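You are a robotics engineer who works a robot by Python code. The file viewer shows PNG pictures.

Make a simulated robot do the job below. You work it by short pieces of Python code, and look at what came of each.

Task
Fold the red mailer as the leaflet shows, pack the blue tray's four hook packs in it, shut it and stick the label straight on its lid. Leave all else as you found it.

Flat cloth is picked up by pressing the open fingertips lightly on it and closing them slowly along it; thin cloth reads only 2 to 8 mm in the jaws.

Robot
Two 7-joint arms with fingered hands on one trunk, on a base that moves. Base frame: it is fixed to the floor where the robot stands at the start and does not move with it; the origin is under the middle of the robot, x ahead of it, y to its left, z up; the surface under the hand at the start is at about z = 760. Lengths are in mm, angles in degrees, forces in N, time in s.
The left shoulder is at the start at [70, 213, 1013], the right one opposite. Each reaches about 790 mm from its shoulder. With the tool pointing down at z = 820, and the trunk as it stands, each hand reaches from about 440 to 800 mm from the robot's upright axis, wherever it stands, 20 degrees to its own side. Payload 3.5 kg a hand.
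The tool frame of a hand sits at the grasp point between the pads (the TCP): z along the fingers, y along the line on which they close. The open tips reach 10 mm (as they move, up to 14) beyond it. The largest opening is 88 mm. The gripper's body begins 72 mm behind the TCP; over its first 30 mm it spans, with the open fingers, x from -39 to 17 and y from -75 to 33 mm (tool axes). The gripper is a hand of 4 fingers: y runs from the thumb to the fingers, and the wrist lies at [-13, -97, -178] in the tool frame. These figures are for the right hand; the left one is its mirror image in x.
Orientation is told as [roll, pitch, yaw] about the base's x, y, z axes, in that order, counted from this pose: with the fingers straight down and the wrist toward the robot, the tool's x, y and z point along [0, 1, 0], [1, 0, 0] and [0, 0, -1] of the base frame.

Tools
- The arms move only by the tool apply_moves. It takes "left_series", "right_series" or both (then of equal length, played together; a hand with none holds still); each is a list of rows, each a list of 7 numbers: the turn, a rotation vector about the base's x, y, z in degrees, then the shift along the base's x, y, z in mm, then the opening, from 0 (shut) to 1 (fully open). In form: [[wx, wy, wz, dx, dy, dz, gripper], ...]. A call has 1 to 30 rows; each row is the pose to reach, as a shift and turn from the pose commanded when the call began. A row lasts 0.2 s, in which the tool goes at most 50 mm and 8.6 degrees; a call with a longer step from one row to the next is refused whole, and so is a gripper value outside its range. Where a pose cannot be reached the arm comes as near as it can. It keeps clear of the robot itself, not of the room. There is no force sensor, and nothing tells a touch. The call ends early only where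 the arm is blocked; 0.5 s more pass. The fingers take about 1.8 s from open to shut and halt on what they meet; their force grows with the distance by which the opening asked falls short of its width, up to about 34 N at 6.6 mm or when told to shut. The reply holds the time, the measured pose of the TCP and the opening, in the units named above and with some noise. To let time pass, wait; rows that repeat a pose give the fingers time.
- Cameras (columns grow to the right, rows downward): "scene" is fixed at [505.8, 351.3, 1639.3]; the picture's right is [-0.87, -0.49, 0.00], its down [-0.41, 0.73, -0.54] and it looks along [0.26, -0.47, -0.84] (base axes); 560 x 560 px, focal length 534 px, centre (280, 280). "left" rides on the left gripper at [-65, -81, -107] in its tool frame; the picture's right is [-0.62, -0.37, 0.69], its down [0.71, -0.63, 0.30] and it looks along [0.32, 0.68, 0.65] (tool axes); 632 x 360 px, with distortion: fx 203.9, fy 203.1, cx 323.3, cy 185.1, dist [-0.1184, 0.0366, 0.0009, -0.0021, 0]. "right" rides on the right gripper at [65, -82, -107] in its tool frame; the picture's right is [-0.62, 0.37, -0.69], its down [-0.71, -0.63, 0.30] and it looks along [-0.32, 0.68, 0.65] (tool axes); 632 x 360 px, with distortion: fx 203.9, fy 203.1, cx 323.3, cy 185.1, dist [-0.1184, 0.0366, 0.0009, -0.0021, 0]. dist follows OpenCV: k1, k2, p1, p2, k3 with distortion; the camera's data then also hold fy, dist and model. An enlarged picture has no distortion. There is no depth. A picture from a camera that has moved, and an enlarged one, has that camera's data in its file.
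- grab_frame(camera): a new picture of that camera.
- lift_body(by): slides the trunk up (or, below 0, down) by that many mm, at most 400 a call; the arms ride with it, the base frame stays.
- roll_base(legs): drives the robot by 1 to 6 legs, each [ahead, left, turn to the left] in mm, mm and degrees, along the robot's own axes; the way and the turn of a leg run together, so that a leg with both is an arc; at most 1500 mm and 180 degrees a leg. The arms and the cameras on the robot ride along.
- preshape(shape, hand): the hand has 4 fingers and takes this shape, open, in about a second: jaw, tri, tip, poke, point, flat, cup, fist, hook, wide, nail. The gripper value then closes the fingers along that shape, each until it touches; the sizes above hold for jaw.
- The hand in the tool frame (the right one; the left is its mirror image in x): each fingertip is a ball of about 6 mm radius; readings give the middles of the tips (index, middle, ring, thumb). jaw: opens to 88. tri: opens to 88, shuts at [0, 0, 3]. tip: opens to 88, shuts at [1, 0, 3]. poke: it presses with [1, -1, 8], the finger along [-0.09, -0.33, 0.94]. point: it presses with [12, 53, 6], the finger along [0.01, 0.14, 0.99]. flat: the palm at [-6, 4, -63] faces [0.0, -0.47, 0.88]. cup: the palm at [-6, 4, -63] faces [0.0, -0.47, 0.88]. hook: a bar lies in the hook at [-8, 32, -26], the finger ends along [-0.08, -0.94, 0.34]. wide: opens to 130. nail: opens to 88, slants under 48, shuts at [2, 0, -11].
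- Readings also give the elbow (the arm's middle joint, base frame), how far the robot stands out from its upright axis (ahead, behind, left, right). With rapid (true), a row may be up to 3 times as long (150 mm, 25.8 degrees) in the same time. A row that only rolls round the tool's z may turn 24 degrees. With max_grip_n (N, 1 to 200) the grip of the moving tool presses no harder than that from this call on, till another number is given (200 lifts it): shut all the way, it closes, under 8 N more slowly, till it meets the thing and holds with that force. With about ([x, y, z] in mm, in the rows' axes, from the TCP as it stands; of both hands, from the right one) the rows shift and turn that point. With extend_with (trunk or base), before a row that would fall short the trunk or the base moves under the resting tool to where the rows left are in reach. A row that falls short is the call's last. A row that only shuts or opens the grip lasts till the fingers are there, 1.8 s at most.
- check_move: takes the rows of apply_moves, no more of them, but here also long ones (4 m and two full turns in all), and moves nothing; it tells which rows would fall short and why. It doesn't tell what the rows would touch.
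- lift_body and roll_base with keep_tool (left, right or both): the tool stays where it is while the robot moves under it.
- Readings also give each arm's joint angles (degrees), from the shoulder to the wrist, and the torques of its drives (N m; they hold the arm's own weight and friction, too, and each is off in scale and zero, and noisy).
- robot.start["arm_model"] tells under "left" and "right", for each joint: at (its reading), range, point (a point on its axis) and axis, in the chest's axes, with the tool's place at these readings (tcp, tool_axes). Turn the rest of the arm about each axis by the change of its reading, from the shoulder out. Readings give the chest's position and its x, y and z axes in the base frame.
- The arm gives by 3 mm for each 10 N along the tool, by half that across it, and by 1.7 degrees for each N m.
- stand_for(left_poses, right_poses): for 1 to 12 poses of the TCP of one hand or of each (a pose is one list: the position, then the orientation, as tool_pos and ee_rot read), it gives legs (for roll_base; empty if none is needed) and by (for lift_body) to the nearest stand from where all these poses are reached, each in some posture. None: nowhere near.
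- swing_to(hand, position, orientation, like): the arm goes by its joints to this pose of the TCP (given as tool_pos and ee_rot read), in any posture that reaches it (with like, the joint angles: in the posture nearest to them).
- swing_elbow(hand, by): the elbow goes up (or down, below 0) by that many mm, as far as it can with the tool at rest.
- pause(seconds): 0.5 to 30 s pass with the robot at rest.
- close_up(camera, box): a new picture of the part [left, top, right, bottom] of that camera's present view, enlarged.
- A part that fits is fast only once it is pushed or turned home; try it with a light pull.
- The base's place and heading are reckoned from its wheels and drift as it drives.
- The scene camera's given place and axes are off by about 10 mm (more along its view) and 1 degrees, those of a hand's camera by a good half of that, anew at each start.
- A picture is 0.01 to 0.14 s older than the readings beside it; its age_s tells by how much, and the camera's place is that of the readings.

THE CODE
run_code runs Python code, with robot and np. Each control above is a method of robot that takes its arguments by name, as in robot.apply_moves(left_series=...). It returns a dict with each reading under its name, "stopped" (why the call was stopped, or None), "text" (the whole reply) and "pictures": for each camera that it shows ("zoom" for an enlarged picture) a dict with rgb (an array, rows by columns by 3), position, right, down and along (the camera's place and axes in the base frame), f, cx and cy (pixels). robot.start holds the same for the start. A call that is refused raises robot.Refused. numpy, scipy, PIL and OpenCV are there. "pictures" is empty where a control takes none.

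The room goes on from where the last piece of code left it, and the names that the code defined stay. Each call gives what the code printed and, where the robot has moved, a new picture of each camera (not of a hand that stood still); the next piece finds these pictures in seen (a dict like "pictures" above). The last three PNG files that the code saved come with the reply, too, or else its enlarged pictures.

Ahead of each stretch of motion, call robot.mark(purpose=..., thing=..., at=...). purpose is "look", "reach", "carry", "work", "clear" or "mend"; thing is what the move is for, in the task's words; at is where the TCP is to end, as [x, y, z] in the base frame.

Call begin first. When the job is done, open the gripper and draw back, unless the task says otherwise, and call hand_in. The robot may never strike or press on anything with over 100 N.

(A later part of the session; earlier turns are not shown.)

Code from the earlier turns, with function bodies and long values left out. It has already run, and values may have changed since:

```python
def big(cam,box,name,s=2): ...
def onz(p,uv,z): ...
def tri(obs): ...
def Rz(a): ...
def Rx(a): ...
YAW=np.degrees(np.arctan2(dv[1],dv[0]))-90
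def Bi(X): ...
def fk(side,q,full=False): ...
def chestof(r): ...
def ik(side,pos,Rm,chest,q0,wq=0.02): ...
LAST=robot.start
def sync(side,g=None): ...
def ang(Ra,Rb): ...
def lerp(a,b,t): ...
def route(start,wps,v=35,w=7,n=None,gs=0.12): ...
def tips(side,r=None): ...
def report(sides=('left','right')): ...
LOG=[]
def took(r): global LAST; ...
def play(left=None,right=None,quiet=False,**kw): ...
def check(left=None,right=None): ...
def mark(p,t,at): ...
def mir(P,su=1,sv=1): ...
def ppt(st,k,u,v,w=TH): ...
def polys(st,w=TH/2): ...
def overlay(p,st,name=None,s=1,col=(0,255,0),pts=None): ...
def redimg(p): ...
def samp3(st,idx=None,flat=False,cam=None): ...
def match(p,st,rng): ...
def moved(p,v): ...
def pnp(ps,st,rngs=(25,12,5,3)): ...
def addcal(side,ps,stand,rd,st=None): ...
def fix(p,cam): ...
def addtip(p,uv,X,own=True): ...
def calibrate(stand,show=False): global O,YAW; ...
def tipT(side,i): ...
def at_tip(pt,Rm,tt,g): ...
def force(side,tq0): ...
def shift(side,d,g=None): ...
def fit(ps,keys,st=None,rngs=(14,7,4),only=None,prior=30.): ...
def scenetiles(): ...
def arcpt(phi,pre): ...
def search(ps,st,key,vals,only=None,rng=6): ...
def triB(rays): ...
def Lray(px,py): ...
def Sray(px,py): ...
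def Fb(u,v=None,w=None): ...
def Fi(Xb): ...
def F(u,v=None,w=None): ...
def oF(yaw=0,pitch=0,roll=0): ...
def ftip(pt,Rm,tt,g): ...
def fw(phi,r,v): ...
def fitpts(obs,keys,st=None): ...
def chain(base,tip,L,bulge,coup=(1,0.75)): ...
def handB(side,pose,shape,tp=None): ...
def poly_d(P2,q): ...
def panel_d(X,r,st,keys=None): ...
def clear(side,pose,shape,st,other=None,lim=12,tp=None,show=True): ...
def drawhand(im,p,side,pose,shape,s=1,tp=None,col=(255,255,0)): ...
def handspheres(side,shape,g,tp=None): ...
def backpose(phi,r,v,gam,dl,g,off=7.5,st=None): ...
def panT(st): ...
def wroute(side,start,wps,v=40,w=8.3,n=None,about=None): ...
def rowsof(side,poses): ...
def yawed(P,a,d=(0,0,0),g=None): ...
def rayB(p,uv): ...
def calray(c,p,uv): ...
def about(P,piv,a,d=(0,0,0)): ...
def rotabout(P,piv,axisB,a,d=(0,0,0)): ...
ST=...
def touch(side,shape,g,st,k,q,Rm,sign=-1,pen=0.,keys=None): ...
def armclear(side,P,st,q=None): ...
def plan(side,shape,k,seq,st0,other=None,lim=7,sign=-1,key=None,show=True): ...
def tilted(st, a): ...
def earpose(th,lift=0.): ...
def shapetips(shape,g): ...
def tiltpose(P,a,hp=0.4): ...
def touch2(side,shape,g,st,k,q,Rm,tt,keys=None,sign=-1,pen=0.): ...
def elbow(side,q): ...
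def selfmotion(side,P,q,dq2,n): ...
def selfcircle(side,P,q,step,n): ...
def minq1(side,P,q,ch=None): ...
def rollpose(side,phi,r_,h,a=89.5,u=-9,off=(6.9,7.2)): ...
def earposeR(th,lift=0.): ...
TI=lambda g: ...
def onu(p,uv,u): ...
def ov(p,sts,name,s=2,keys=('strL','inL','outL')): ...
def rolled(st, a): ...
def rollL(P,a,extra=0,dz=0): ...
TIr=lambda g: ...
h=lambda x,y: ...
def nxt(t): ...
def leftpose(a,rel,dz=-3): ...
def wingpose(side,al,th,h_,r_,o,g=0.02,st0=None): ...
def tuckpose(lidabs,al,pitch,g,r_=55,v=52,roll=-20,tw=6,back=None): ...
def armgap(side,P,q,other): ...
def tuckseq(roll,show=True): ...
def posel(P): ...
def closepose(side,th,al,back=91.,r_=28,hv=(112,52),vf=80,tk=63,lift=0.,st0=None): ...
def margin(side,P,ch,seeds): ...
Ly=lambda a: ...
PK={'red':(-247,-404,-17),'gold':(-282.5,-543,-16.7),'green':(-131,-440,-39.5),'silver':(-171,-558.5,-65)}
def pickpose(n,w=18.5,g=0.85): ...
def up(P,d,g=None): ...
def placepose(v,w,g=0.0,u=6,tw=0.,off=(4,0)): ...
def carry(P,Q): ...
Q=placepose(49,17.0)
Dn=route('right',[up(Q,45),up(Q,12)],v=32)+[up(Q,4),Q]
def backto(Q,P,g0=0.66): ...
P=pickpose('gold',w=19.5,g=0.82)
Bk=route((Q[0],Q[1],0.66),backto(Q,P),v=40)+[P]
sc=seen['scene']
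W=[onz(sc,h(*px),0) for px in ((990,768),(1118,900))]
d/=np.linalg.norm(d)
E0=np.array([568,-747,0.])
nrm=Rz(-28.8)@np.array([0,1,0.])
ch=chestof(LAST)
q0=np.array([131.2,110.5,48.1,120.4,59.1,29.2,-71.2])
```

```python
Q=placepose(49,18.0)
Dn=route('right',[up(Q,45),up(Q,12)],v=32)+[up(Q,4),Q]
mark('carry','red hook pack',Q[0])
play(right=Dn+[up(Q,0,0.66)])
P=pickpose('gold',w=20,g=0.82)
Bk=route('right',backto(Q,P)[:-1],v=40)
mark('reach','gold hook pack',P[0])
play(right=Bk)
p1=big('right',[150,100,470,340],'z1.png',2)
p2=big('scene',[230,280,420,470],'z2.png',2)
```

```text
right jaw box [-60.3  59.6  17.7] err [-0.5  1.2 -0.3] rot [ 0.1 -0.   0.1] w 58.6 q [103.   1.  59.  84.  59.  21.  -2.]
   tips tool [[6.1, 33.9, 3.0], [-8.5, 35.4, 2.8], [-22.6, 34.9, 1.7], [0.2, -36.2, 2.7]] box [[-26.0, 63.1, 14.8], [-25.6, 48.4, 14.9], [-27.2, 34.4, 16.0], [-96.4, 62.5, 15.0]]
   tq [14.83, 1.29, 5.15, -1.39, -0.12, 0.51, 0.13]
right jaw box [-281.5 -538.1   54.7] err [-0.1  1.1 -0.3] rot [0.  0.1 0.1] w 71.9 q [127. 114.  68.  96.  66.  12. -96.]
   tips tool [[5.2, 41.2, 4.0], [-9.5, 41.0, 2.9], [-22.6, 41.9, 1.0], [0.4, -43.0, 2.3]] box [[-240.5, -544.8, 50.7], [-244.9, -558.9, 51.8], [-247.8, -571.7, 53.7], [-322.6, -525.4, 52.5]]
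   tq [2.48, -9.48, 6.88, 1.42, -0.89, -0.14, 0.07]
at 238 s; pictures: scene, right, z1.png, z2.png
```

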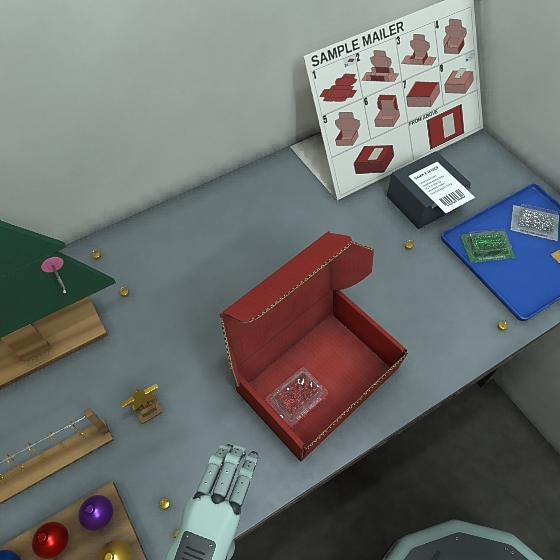

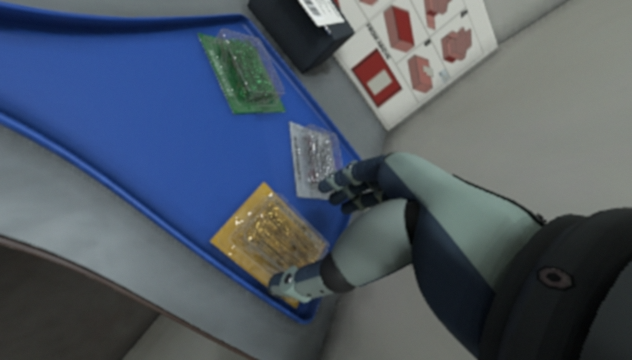

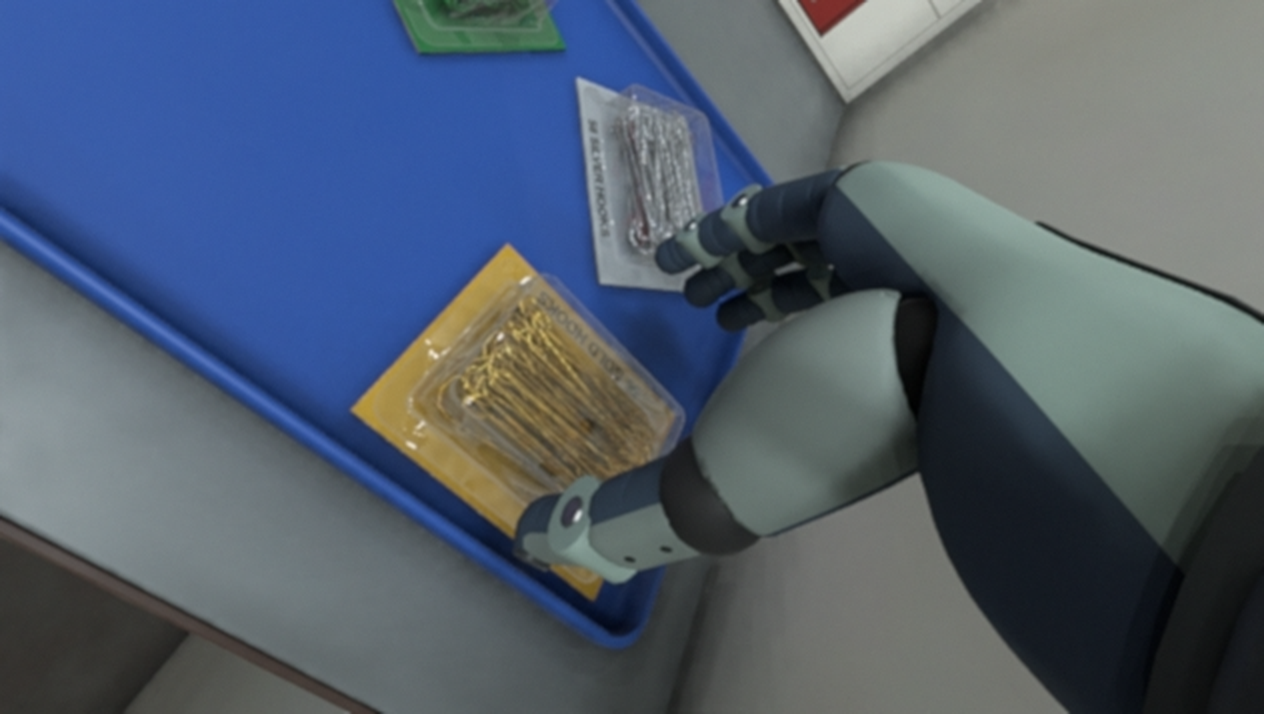

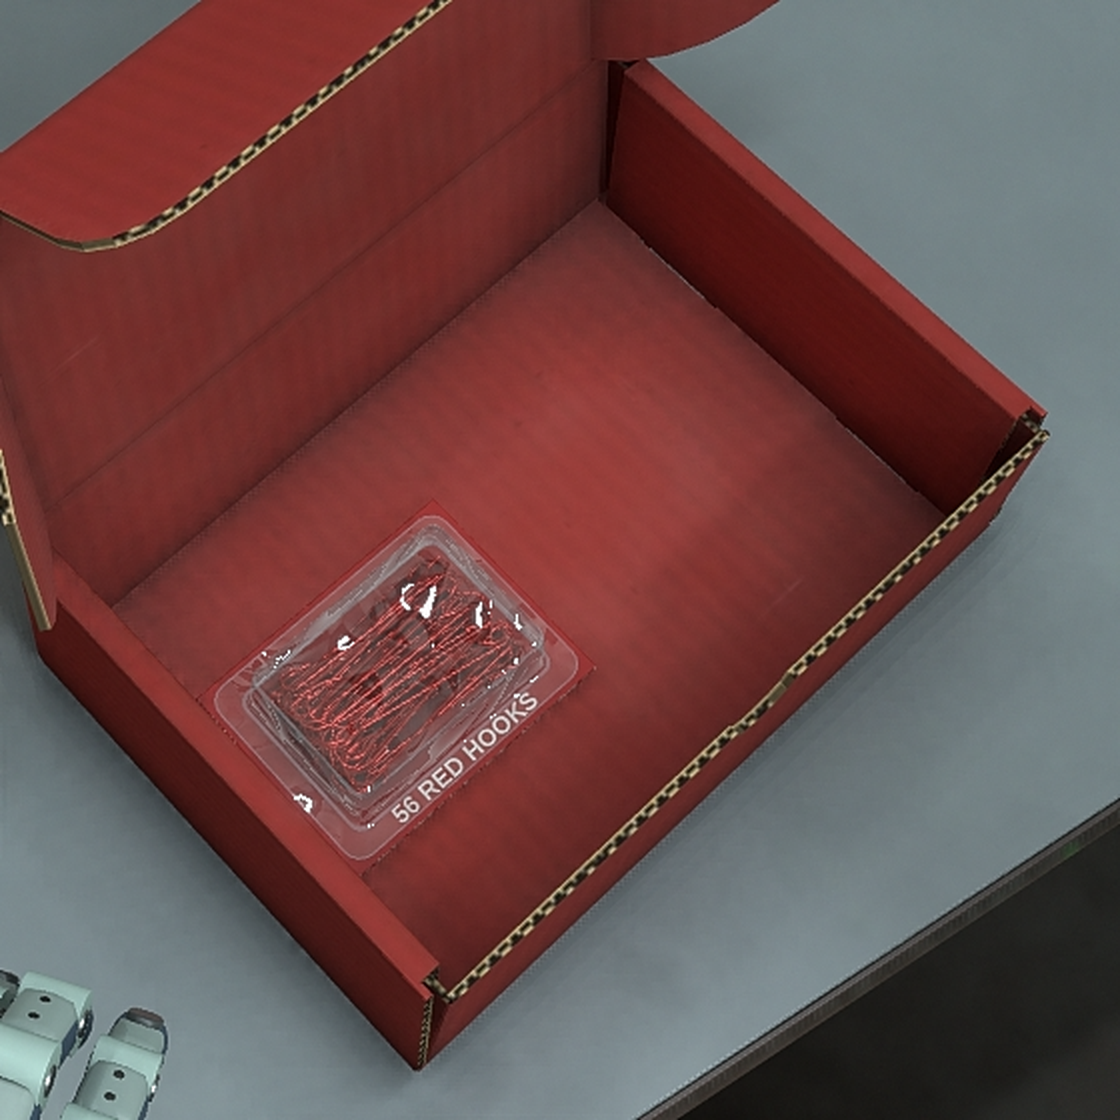

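```python
C=[Bi(onz(p1,h(*a),762.85+4)) for a in ((352,410),(508,243),(595,600))]
print(np.round(C,1)); c=(C[1]+C[2])/2; print(c, np.degrees(np.arctan2(*(C[1]-C[0])[[1,0]])), np.degrees(np.arctan2(*(C[0]-C[2])[[1,0]]))-90,np.linalg.norm(C[1]-C[0]),np.linalg.norm(C[2]-C[0]))
for a in ((577,78),(600,284),(420,52),(564,49)): print(Bi(onz(p1,h(*a),762.85+4)).round(1))
for n in ('green','silver'):
    u,v,a=PK[n]; print(n,[(np.array([u,v,0])+Rz(a)@np.array([x,y,0]))[:2].round(1) for x,y in ((-35,46),(-35,-46),(35,-46))])
```

```text
[[-302.8 -490.1    4. ]
 [-236.1 -510.4    4. ]
 [-330.  -579.7    4. ]]
[-283.05 -545.07    4.  ] -16.957245280091712 -16.8557995998121 69.7072202436497 93.68061397124525
[-146.3 -509.9    4. ]
[-230.4 -549.9    4. ]
[-189.3 -456.2    4. ]
[-137.1 -499.6    4. ]
green [array([-128.7, -382.2]), array([-187.3, -453.2]), array([-133.3, -497.8])]
silver [array([-144.1, -507.3]), array([-227.5, -546.2]), array([-197.9, -609.7])]
at 238 s; pictures: none, as the robot has not moved
```

```python
PK['gold']=(-283.5,-545,-17); PK['green']=(-132.5,-442,-39.5); PK['silver']=(-172.5,-560.5,-65)
P=pickpose('gold',w=20,g=0.8)
Q=placepose(-49,18.0)
def carry(P,Q,w=104):
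    vq=Fi(Bi(Q[0]))[1]
    return [up(P,40,0.),(P[0]+Rz(YAW)@np.array([15,30,85.]),P[1],0.),(F(-48,-190,116),oF(0),0.),(F(-36,min(vq*0.5-40,-70) if vq<0 else vq*0.5-40,114),oF(0),0.),(Q[0]*[1,1,0]+[0,0,762.85+w]+Rz(YAW)@np.array([-8,0,0.]),Q[1],0.)]
P0=up(P,0,0.)
Cy=[up(P,10,0.)]+route(up(P,10,0.),carry(P,Q),v=38)
check(right=[up(P,12),P]+Cy)
mark('reach','gold hook pack',P[0])
play(right=[up(P,15,0.82),up(P,4,0.8),P,P0,P0,P0,P0],max_grip_n=10)
p1=big('right',[190,150,370,330],'z1.png',2)
```

```text
every row is in reach
right fingertips at the last pose, as now bent (base frame): [[661.0, -26.0, 863.0], [656.0, -39.0, 864.0], [653.0, -53.0, 866.0], [578.0, -6.0, 865.0]]
right jaw box [-282.6 -538.9   19.1] err [-0.3  2.3 -0.9] rot [ 0.1  0.1 -0.1] w 44.3 q [127. 116.  61.  94.  58.  12. -98.]
   tips tool [[5.4, 28.4, 3.8], [-9.8, 26.8, 3.1], [-22.7, 26.6, -0.9], [0.5, -30.5, 2.0]] box [[-253.9, -542.1, 15.3], [-259.9, -556.2, 16.0], [-263.8, -568.4, 20.0], [-311.6, -529.5, 17.2]]
   tq [2.41, -8.9, 6.96, 1.64, -0.88, -0.06, 0.1]
at 241 s; pictures: scene, right, z1.png
```

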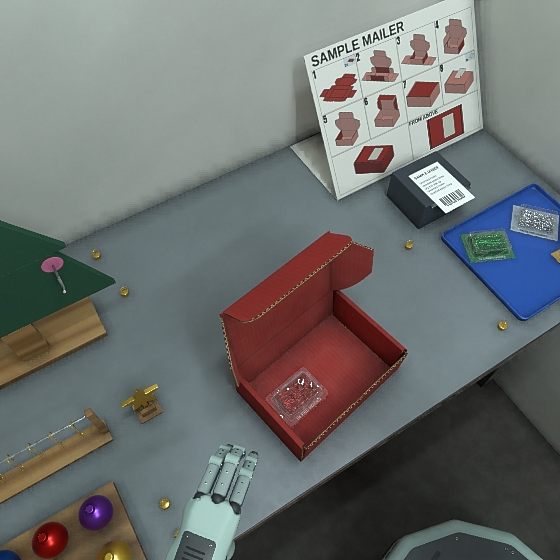

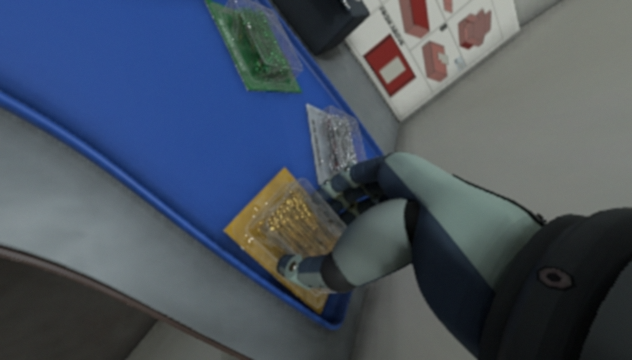

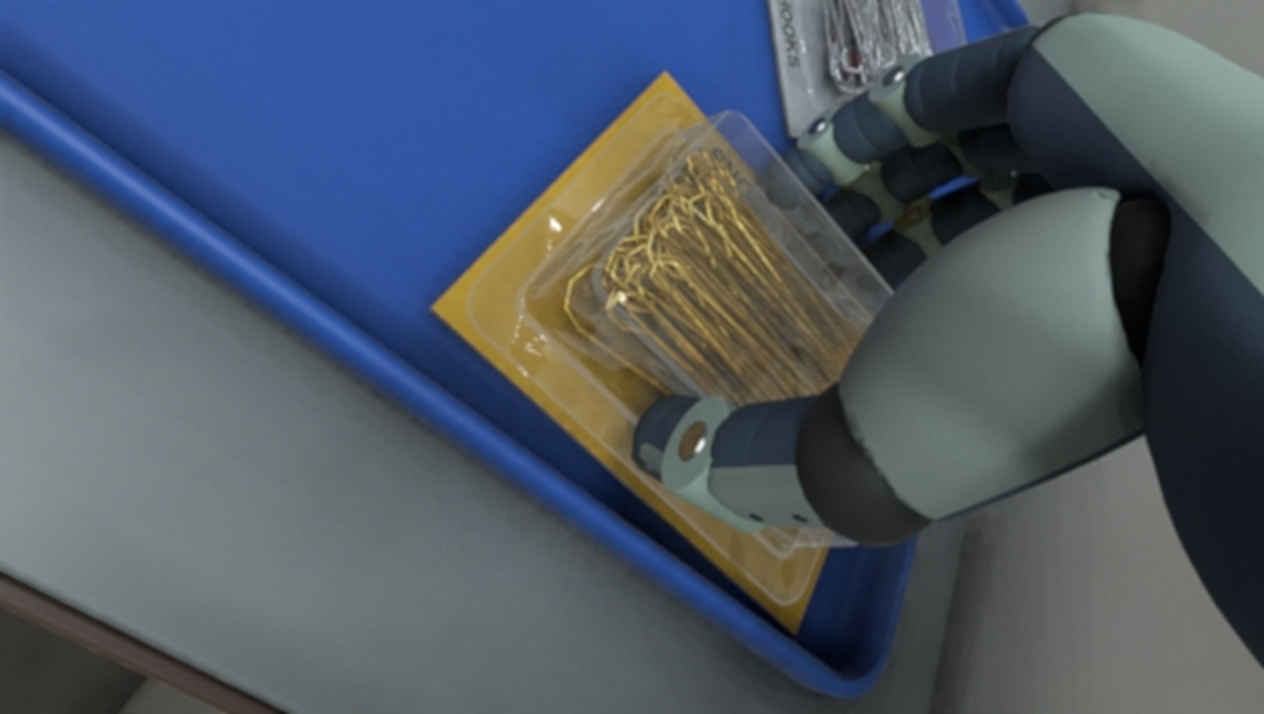

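```python
Dn=route(Cy[-1],[up(Q,45),up(Q,12)],v=32)+[up(Q,4),Q]
Pn=pickpose('green',w=20,g=0.82)
def backto(Q,P,g0=0.66):
    vq=Fi(Bi(Q[0]))[1]
    return [(Q[0]*[1,1,0]+[0,0,762.85+80]+Rz(YAW)@np.array([-6,0,0.]),Q[1],g0),(F(-36,min(vq*0.5-40,-70) if vq<0 else vq*0.5-40,110),oF(0),0.75),(F(-50,-190,112),oF(-4),0.8),(P[0]+Rz(YAW)@np.array([-12,40,85.]),P[1],P[2]),up(P,35)]
Bk=route((Q[0],Q[1],0.66),backto(Q,Pn),v=40)
check(right=Cy+Dn)
for q in Cy[-7:]+Dn: clear('right',(q[0],q[1],0.55),'jaw',ST,lim=18)
print()
for q in Bk+[Pn]: clear('right',q,'jaw',ST,lim=25)
```

```text
every row is in reach
right fingertips at the last pose, as now bent (base frame): [[655.0, -24.0, 778.0], [650.0, -38.0, 778.0], [646.0, -50.0, 781.0], [599.0, -11.0, 779.0]]
    right 
    right 
    right 
    right 
    right 
    right 
    right 
    right 
    right 
    right 
    right floor:tip1 11,tip3 11,tip0 11,tip2 14 | table:tip1 13,tip3 13,tip0 13,tip2 16
    right floor:tip1 7,tip3 7,tip0 7,tip2 10 | table:tip1 9,tip3 9,tip0 9,tip2 12

    right 
    right 
    right front:tip3 22
    right front:tip3 23 | outR:tip1 21,tip3 25 | strR:tip1 21,tip3 23,tip0 23 | inR:tip1 21,tip3 23,tip0 23
    right 
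    right 
    right 
    right 
    right 
    right 
    right 
    right 
    right 
    right packs:tip1 15,tip3 15,tip0 16,tip2 21
    right table:tip1 11,tip0 11,tip3 11,tip2 14 | packs:tip3 -12,tip1 -12,tip0 -9,tip2 -3
at 241 s; pictures: scene
```

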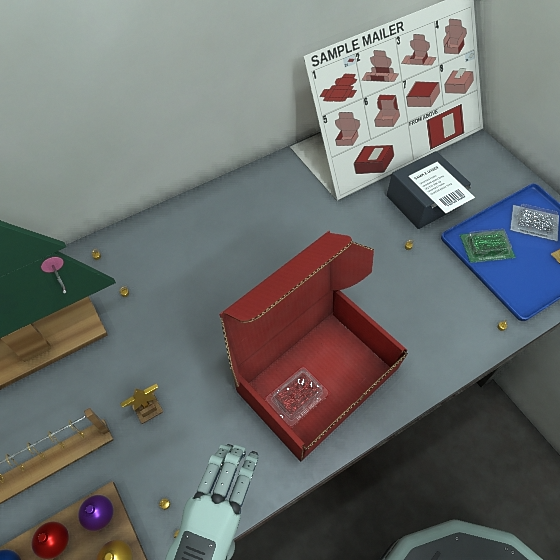

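```python
mark('carry','gold hook pack',Q[0])
play(right=Cy+Dn+[up(Q,0,0.66)])
P=Pn
mark('reach','green hook pack',P[0])
play(right=Bk)
p1=big('right',[150,100,470,340],'z1.png',2)
p2=big('scene',[230,280,420,470],'z2.png',2)
```

```text
right jaw box [-67.2 -37.9  18.7] err [0.2 1.5 0.7] rot [-0.  -0.1  0. ] w 57.5 q [104.  20.  59.  98.  57.  28. -10.]
   tips tool [[4.6, 35.0, 3.4], [-9.2, 35.1, 2.6], [-23.2, 35.1, -0.7], [0.0, -35.9, 2.0]] box [[-31.9, -36.0, 15.4], [-32.9, -49.8, 16.2], [-34.0, -63.7, 19.5], [-103.0, -35.1, 16.7]]
   tq [15.34, 0.19, 5.8, -0.79, -0.08, 0.47, 0.15]
right jaw box [-129.  -437.7   56. ] err [0.9 1.2 1. ] rot [ 0.1  0.  -0.1] w 71.4 q [120.  74.  49.  96.  58.  25. -34.]
   tips tool [[4.9, 41.9, 3.3], [-10.0, 41.1, 3.1], [-22.5, 41.8, 0.4], [0.6, -42.7, 1.7]] box [[-93.6, -460.6, 52.7], [-103.7, -471.6, 52.9], [-111.1, -481.7, 55.5], [-161.6, -410.0, 54.4]]
   tq [9.42, -6.62, 6.72, -0.84, -0.44, 0.27, 0.09]
at 252 s; pictures: scene, right, z1.png, z2.png
```

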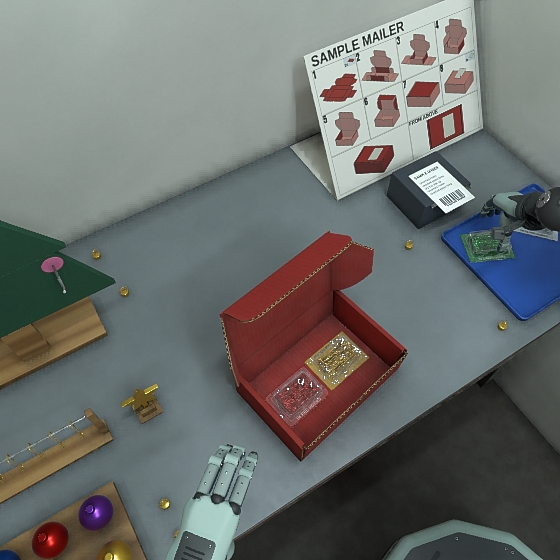

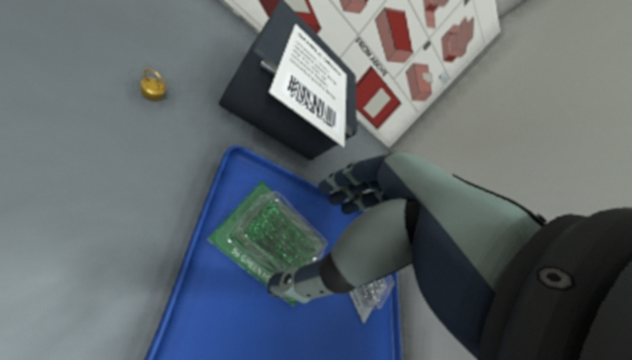

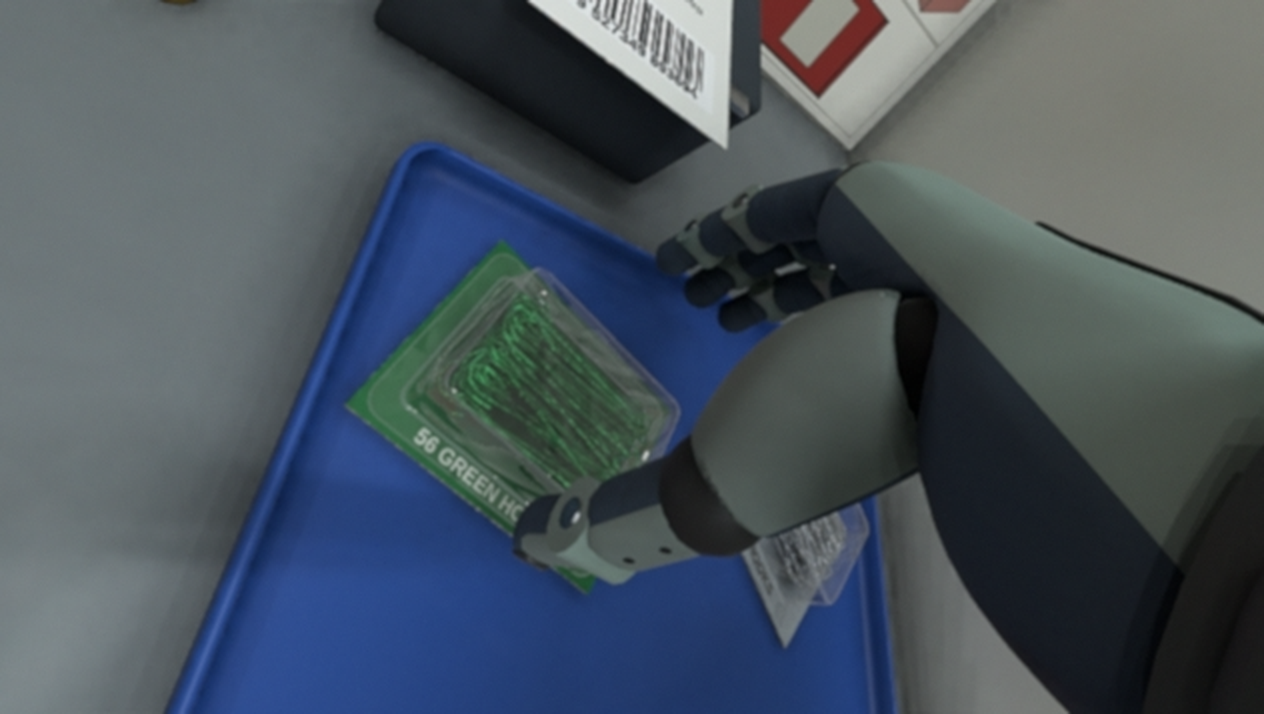

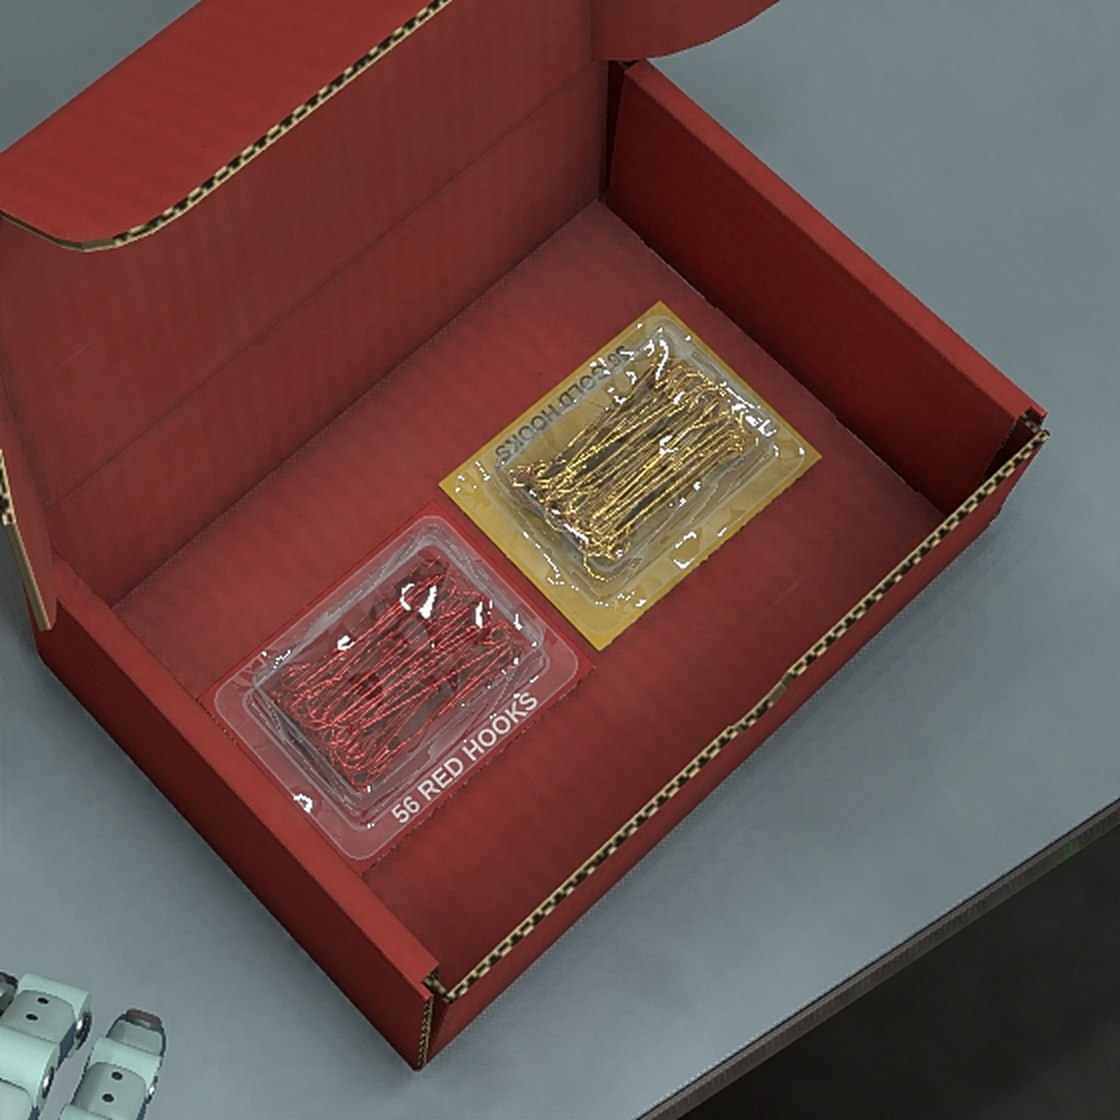

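```python
C=[Bi(onz(p1,h(*a),762.85+4)) for a in ((345,406),(502,240),(586,593))]
print(np.round(C,1)); c=(C[1]+C[2])/2; print(c, np.degrees(np.arctan2(*(C[1]-C[0])[[1,0]])))
print(Bi(onz(p1,h(784,647),762.85+4)))
pL1=big('right',[200,0,420,170],'z1.png',2)
pL2=big('scene',[380,145,490,235],'z2.png',2)
pL3=big('right',[330,0,480,150],'z3.png',2)
```

```text
[[-129.3 -384.6    4. ]
 [ -75.9 -428.7    4. ]
 [-187.7 -455.5    4. ]]
[-131.81 -442.13    4.  ] -39.5520101846219
[-228.8  -549.76    4.  ]
at 252 s; pictures: z1.png, z2.png, z3.png
```

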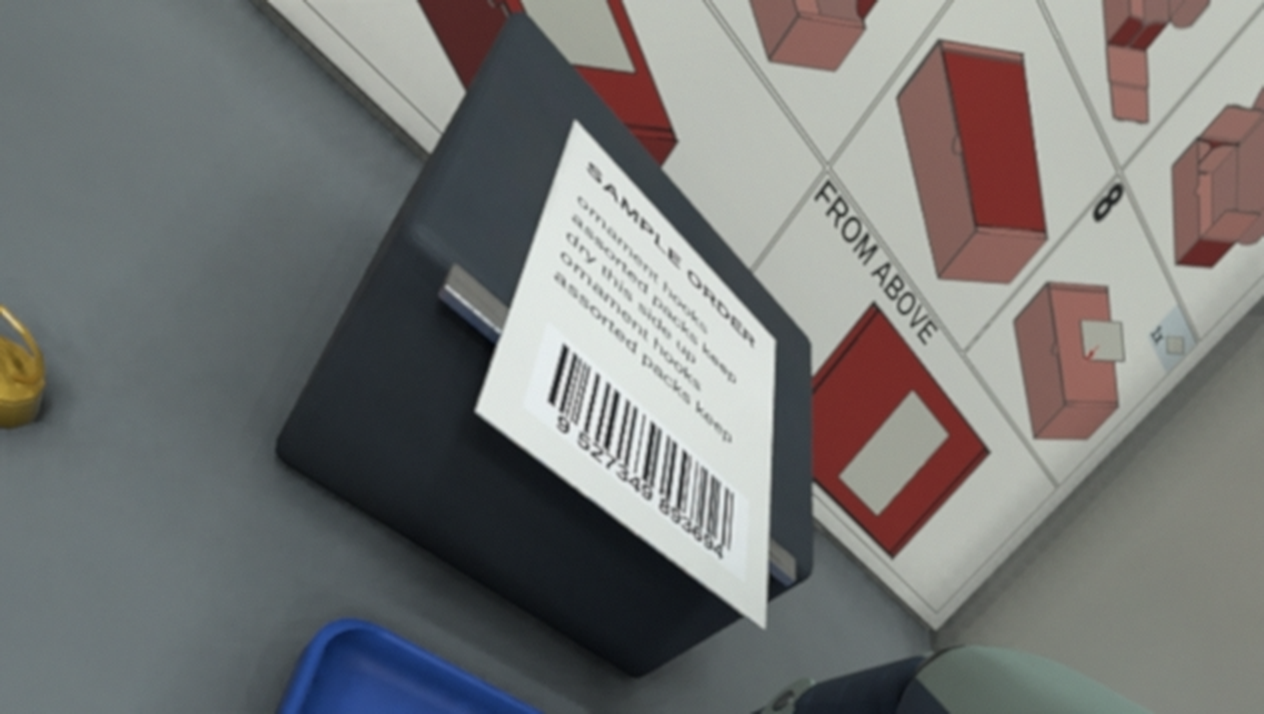

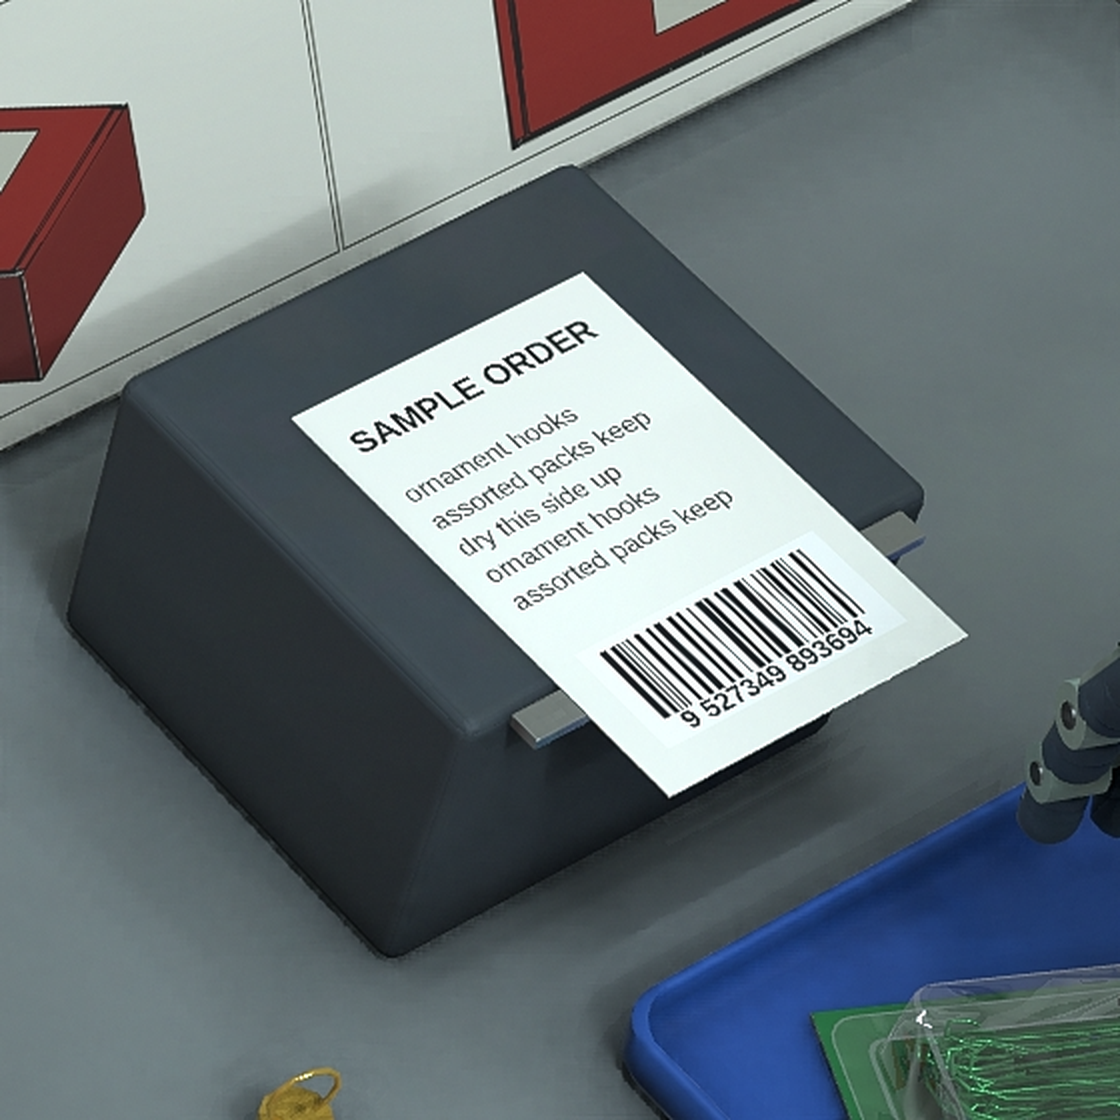

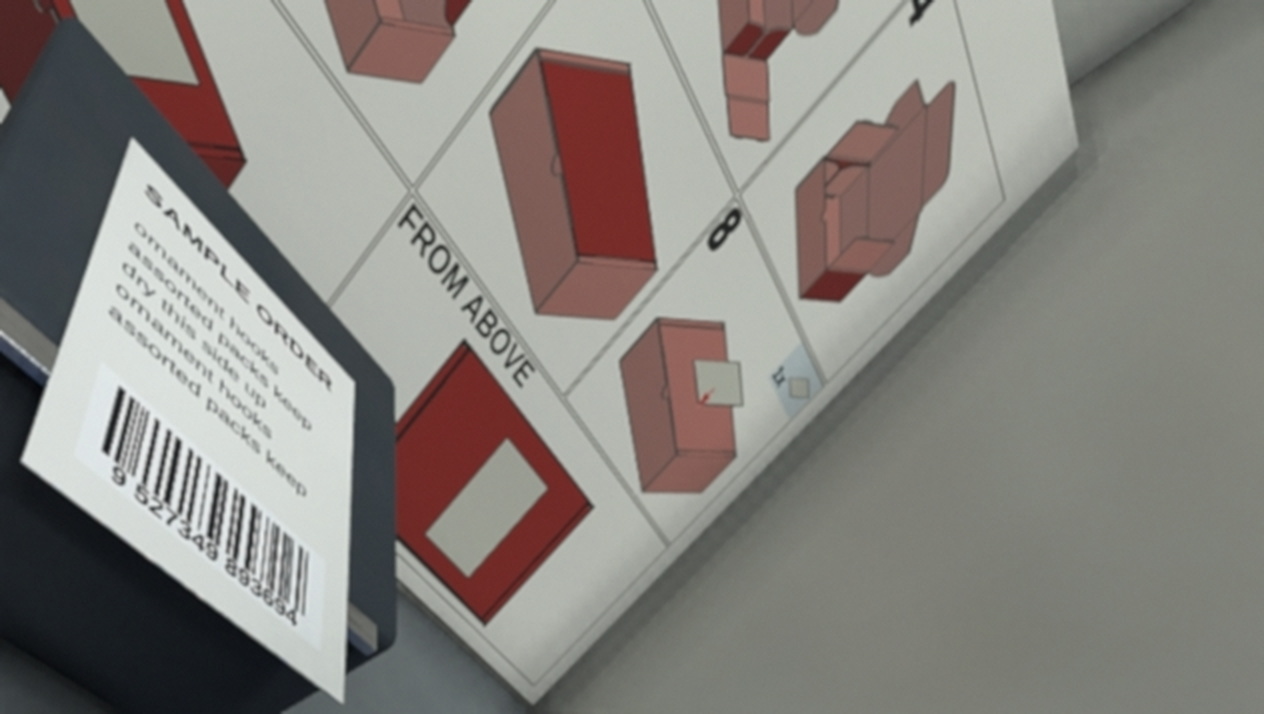

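```python
LC=[]
for a,b in (((576,119),(291,417)),((775,341),(583,271)),((766,629),(969,635)),((475,411),(670,798)),((439,292),(534,744)),((279,452),(388,958))):
    X,e=tri([(pL1,h(*a)),(pL2,h(*b))]); print(Bi(X).round(1),np.round(e,1)); LC.append(Bi(X))
LC=np.array(LC); print([np.linalg.norm(LC[i]-LC[(i+1)%4]).round(1) for i in range(4)])
d=(LC[0]+LC[1]-LC[2]-LC[3])/2; print(np.degrees(np.arctan2(d[1],d[0])))
# blister top far-left corner of green: hand (540,268) in p1, scene (925,984) in pL2
X,e=tri([(p1,h(540,268)),(pL2,h(925,984))]); print(Bi(X).round(1),e)
X,e=tri([(p1,h(502,240)),(pL2,h(812,1013))]); print(Bi(X).round(1),e)
```

```text
[  69.3 -426.    72.2] [0.7 0.7]
[  49.4 -499.3   72.1] [0.9 0.9]
[ -60.6 -469.1   72.6] [1. 1.]
[ -40.1 -396.6   71. ] [0.5 0.5]
[ -13.1 -391.7   68.5] [0.1 0.1]
[  -1.6 -386.1   -2.7] [0.7 0.7]
[np.float64(75.9), np.float64(114.0), np.float64(75.3), np.float64(113.4)]
-15.177095227976313
[ -90.6 -432.3   22. ] [0.5763129254337334, 0.5763129254337798]
[ -72.6 -432.8   -3.3] [0.05128912453900386, 0.051289124539078045]
at 252 s; pictures: none, as the robot has not moved
```

```python
P=pickpose('green',w=20,g=0.8); P0=up(P,0,0.)
Q=placepose(49,44.0)
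def carry2(P,Q):
    c=carry(P,Q); c[0]=(up(P,40)[0]+Rz(YAW)@np.array([-4,0,0.]),P[1],0.); c[1]=(P[0]+Rz(YAW)@np.array([-22,45,88.]),P[1],0.); return c
Cy=[up(P,10,0.)]+route(up(P,10,0.),carry2(P,Q),v=38)
Dn=route(Cy[-1],[up(Q,35),up(Q,12)],v=30)+[up(Q,4),Q]
check(right=[up(P,12),P]+Cy+Dn)
mark('reach','green hook pack',P[0])
play(right=[up(P,15,0.82),up(P,4,0.8),P,P0,P0,P0,P0],max_grip_n=10)
p1=big('right',[190,150,370,330],'z1.png',2)
```

```text
every row is in reach
right fingertips at the last pose, as now bent (base frame): [[698.0, 66.0, 804.0], [692.0, 52.0, 804.0], [689.0, 39.0, 807.0], [615.0, 86.0, 805.0]]
right jaw box [-130.7 -438.    19.4] err [-0.7  0.9 -0.6] rot [ 0.1  0.1 -0.1] w 44.2 q [114.  73.  48.  96.  51.  27. -34.]
   tips tool [[4.6, 28.1, 2.8], [-9.3, 28.4, 3.0], [-23.7, 27.6, 1.2], [-0.3, -29.4, 2.1]] box [[-106.1, -452.3, 16.6], [-114.7, -463.2, 16.4], [-124.5, -473.8, 18.2], [-153.6, -419.5, 17.4]]
   tq [9.83, -5.32, 6.51, -0.56, -0.51, 0.36, 0.11]
at 255 s; pictures: scene, right, z1.png
```

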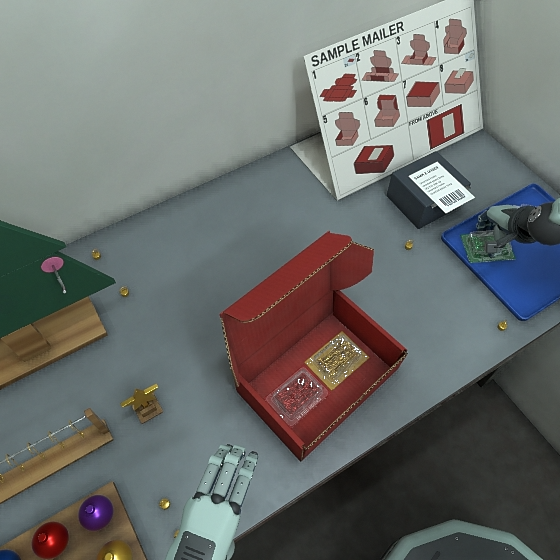

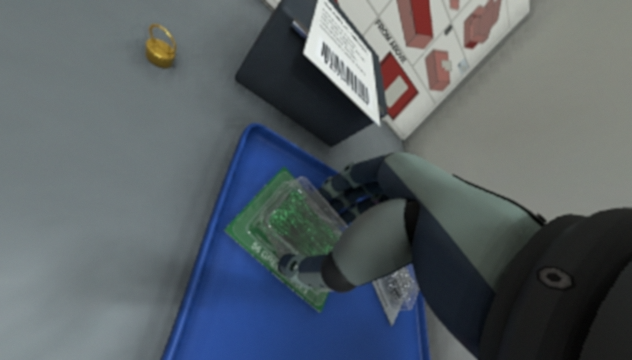

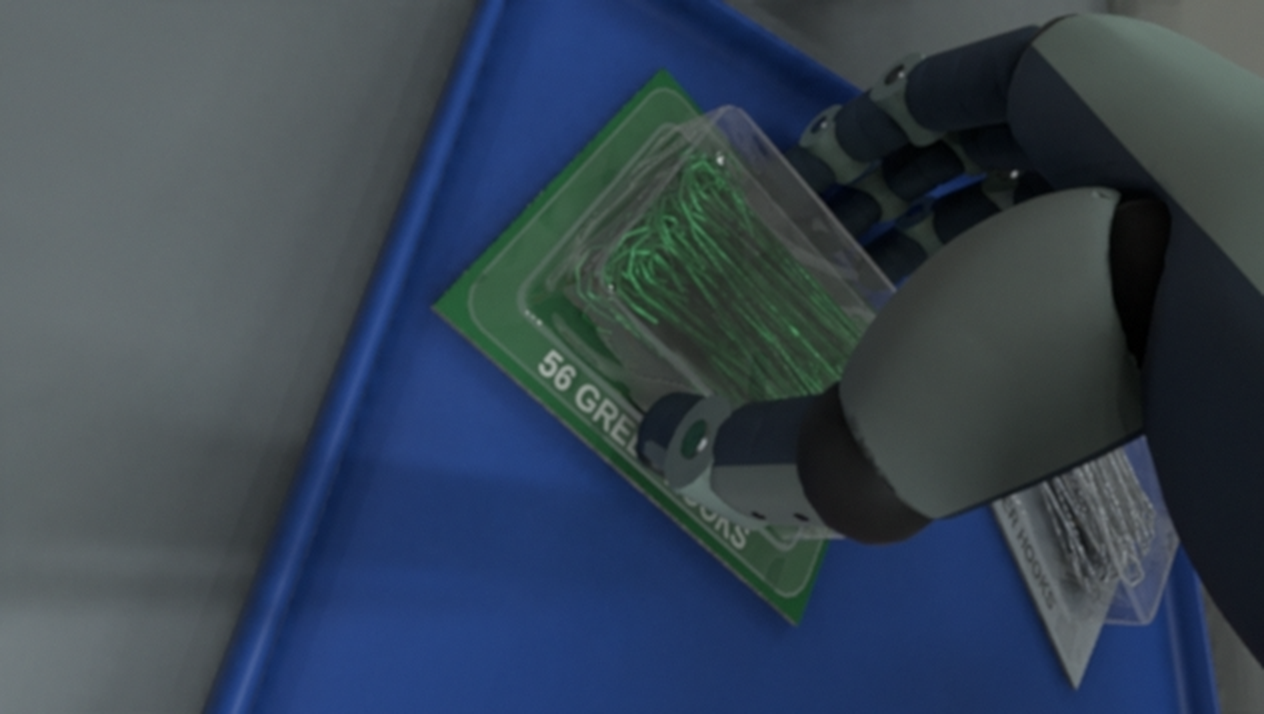

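```python
Pn=pickpose('silver',w=20,g=0.82)
bk=backto(Q,Pn); bk[0]=(Q[0]*[1,1,0]+[0,0,762.85+88]+Rz(YAW)@np.array([-6,0,0.]),Q[1],0.68); bk[3]=(Pn[0]+Rz(YAW)@np.array([0,50,80.]),lerp((Pn[0],oF(0),0),Pn,0.92)[1],0.82)
Bk=route((Q[0],Q[1],0.66),bk,v=40)
for q in Bk[6:]: clear('right',q,'jaw',ST,lim=25)
mark('carry','green hook pack',Q[0])
play(right=Cy+Dn+[up(Q,0,0.66)])
check(right=Bk+[Pn])
p2=big('right',[150,100,470,340],'z1.png',2)
```

```text
right 
    right 
    right 
    right 
    right 
    right 
    right 
    right 
    right 
    right 
    right 
    right packs:tip0 15,tip3 16,tip1 18
right jaw box [-59.6  58.2  43.4] err [ 0.2 -0.1 -0.6] rot [ 0.1 -0.  -0.1] w 57.2 q [105.   2.  63.  85.  63.  20.  -3.]
   tips tool [[5.6, 34.2, 3.2], [-9.3, 34.6, 2.9], [-22.8, 34.7, 0.2], [0.1, -36.2, 1.6]] box [[-25.0, 61.0, 40.3], [-25.8, 46.2, 40.5], [-26.8, 32.7, 43.2], [-95.6, 61.2, 41.8]]
   tq [15.46, 1.39, 5.44, -1.44, -0.04, 0.49, 0.14]
every row is in reach
right fingertips at the last pose, as now bent (base frame): [[426.0, -538.0, 780.0], [412.0, -541.0, 780.0], [399.0, -544.0, 783.0], [406.0, -470.0, 781.0]]
at 260 s; pictures: scene, right, z1.png
```

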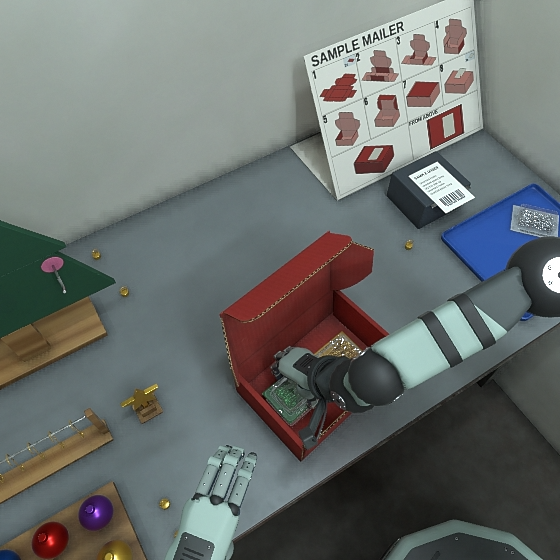

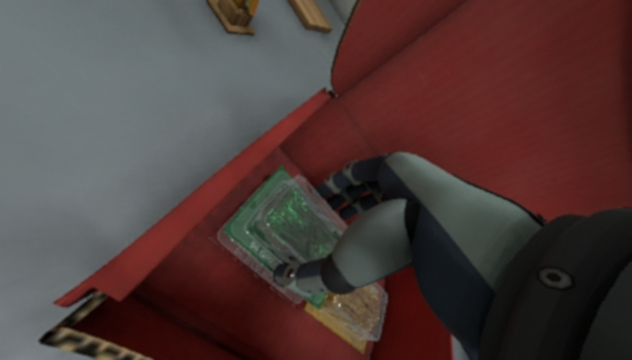

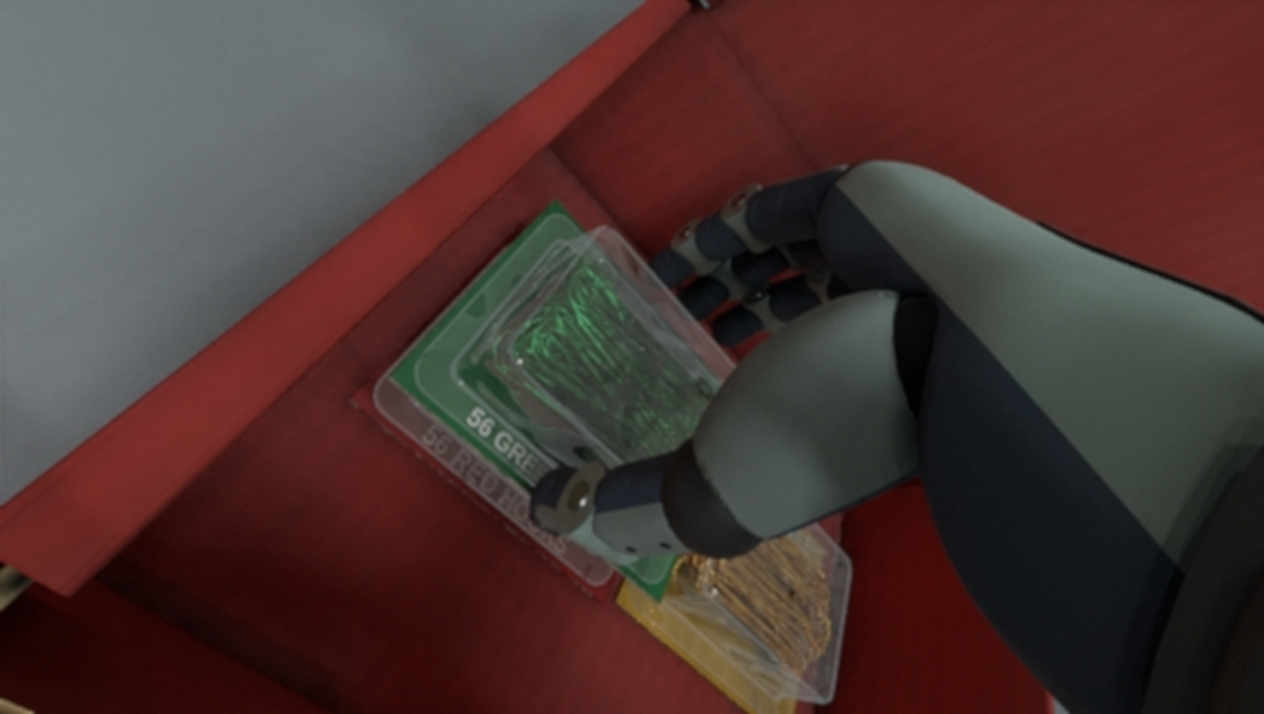

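```python
P=pickpose('silver',w=20,g=0.8); P0=up(P,0,0.)
mark('reach','silver hook pack',P[0])
play(right=Bk)
p1=big('right',[150,100,470,340],'z1.png',2)
p2=big('scene',[230,280,420,470],'z2.png',2)
```

```text
right jaw box [-165.9 -557.1   54.8] err [ 2.9  1.7 -0.2] rot [-0.   0.1 -0.3] w 71.5 q [123.  74.  43.  79.  62.  23. -24.]
   tips tool [[5.3, 41.9, 3.1], [-9.9, 42.0, 3.8], [-23.4, 41.7, -0.4], [-0.3, -43.0, 1.7]] box [[-143.6, -592.9, 51.7], [-157.4, -599.4, 51.1], [-169.7, -604.7, 55.3], [-184.2, -518.1, 53.1]]
   tq [9.05, -8.13, 6.11, -0.81, -0.32, 0.45, 0.15]
at 265 s; pictures: scene, right, z1.png, z2.png
```

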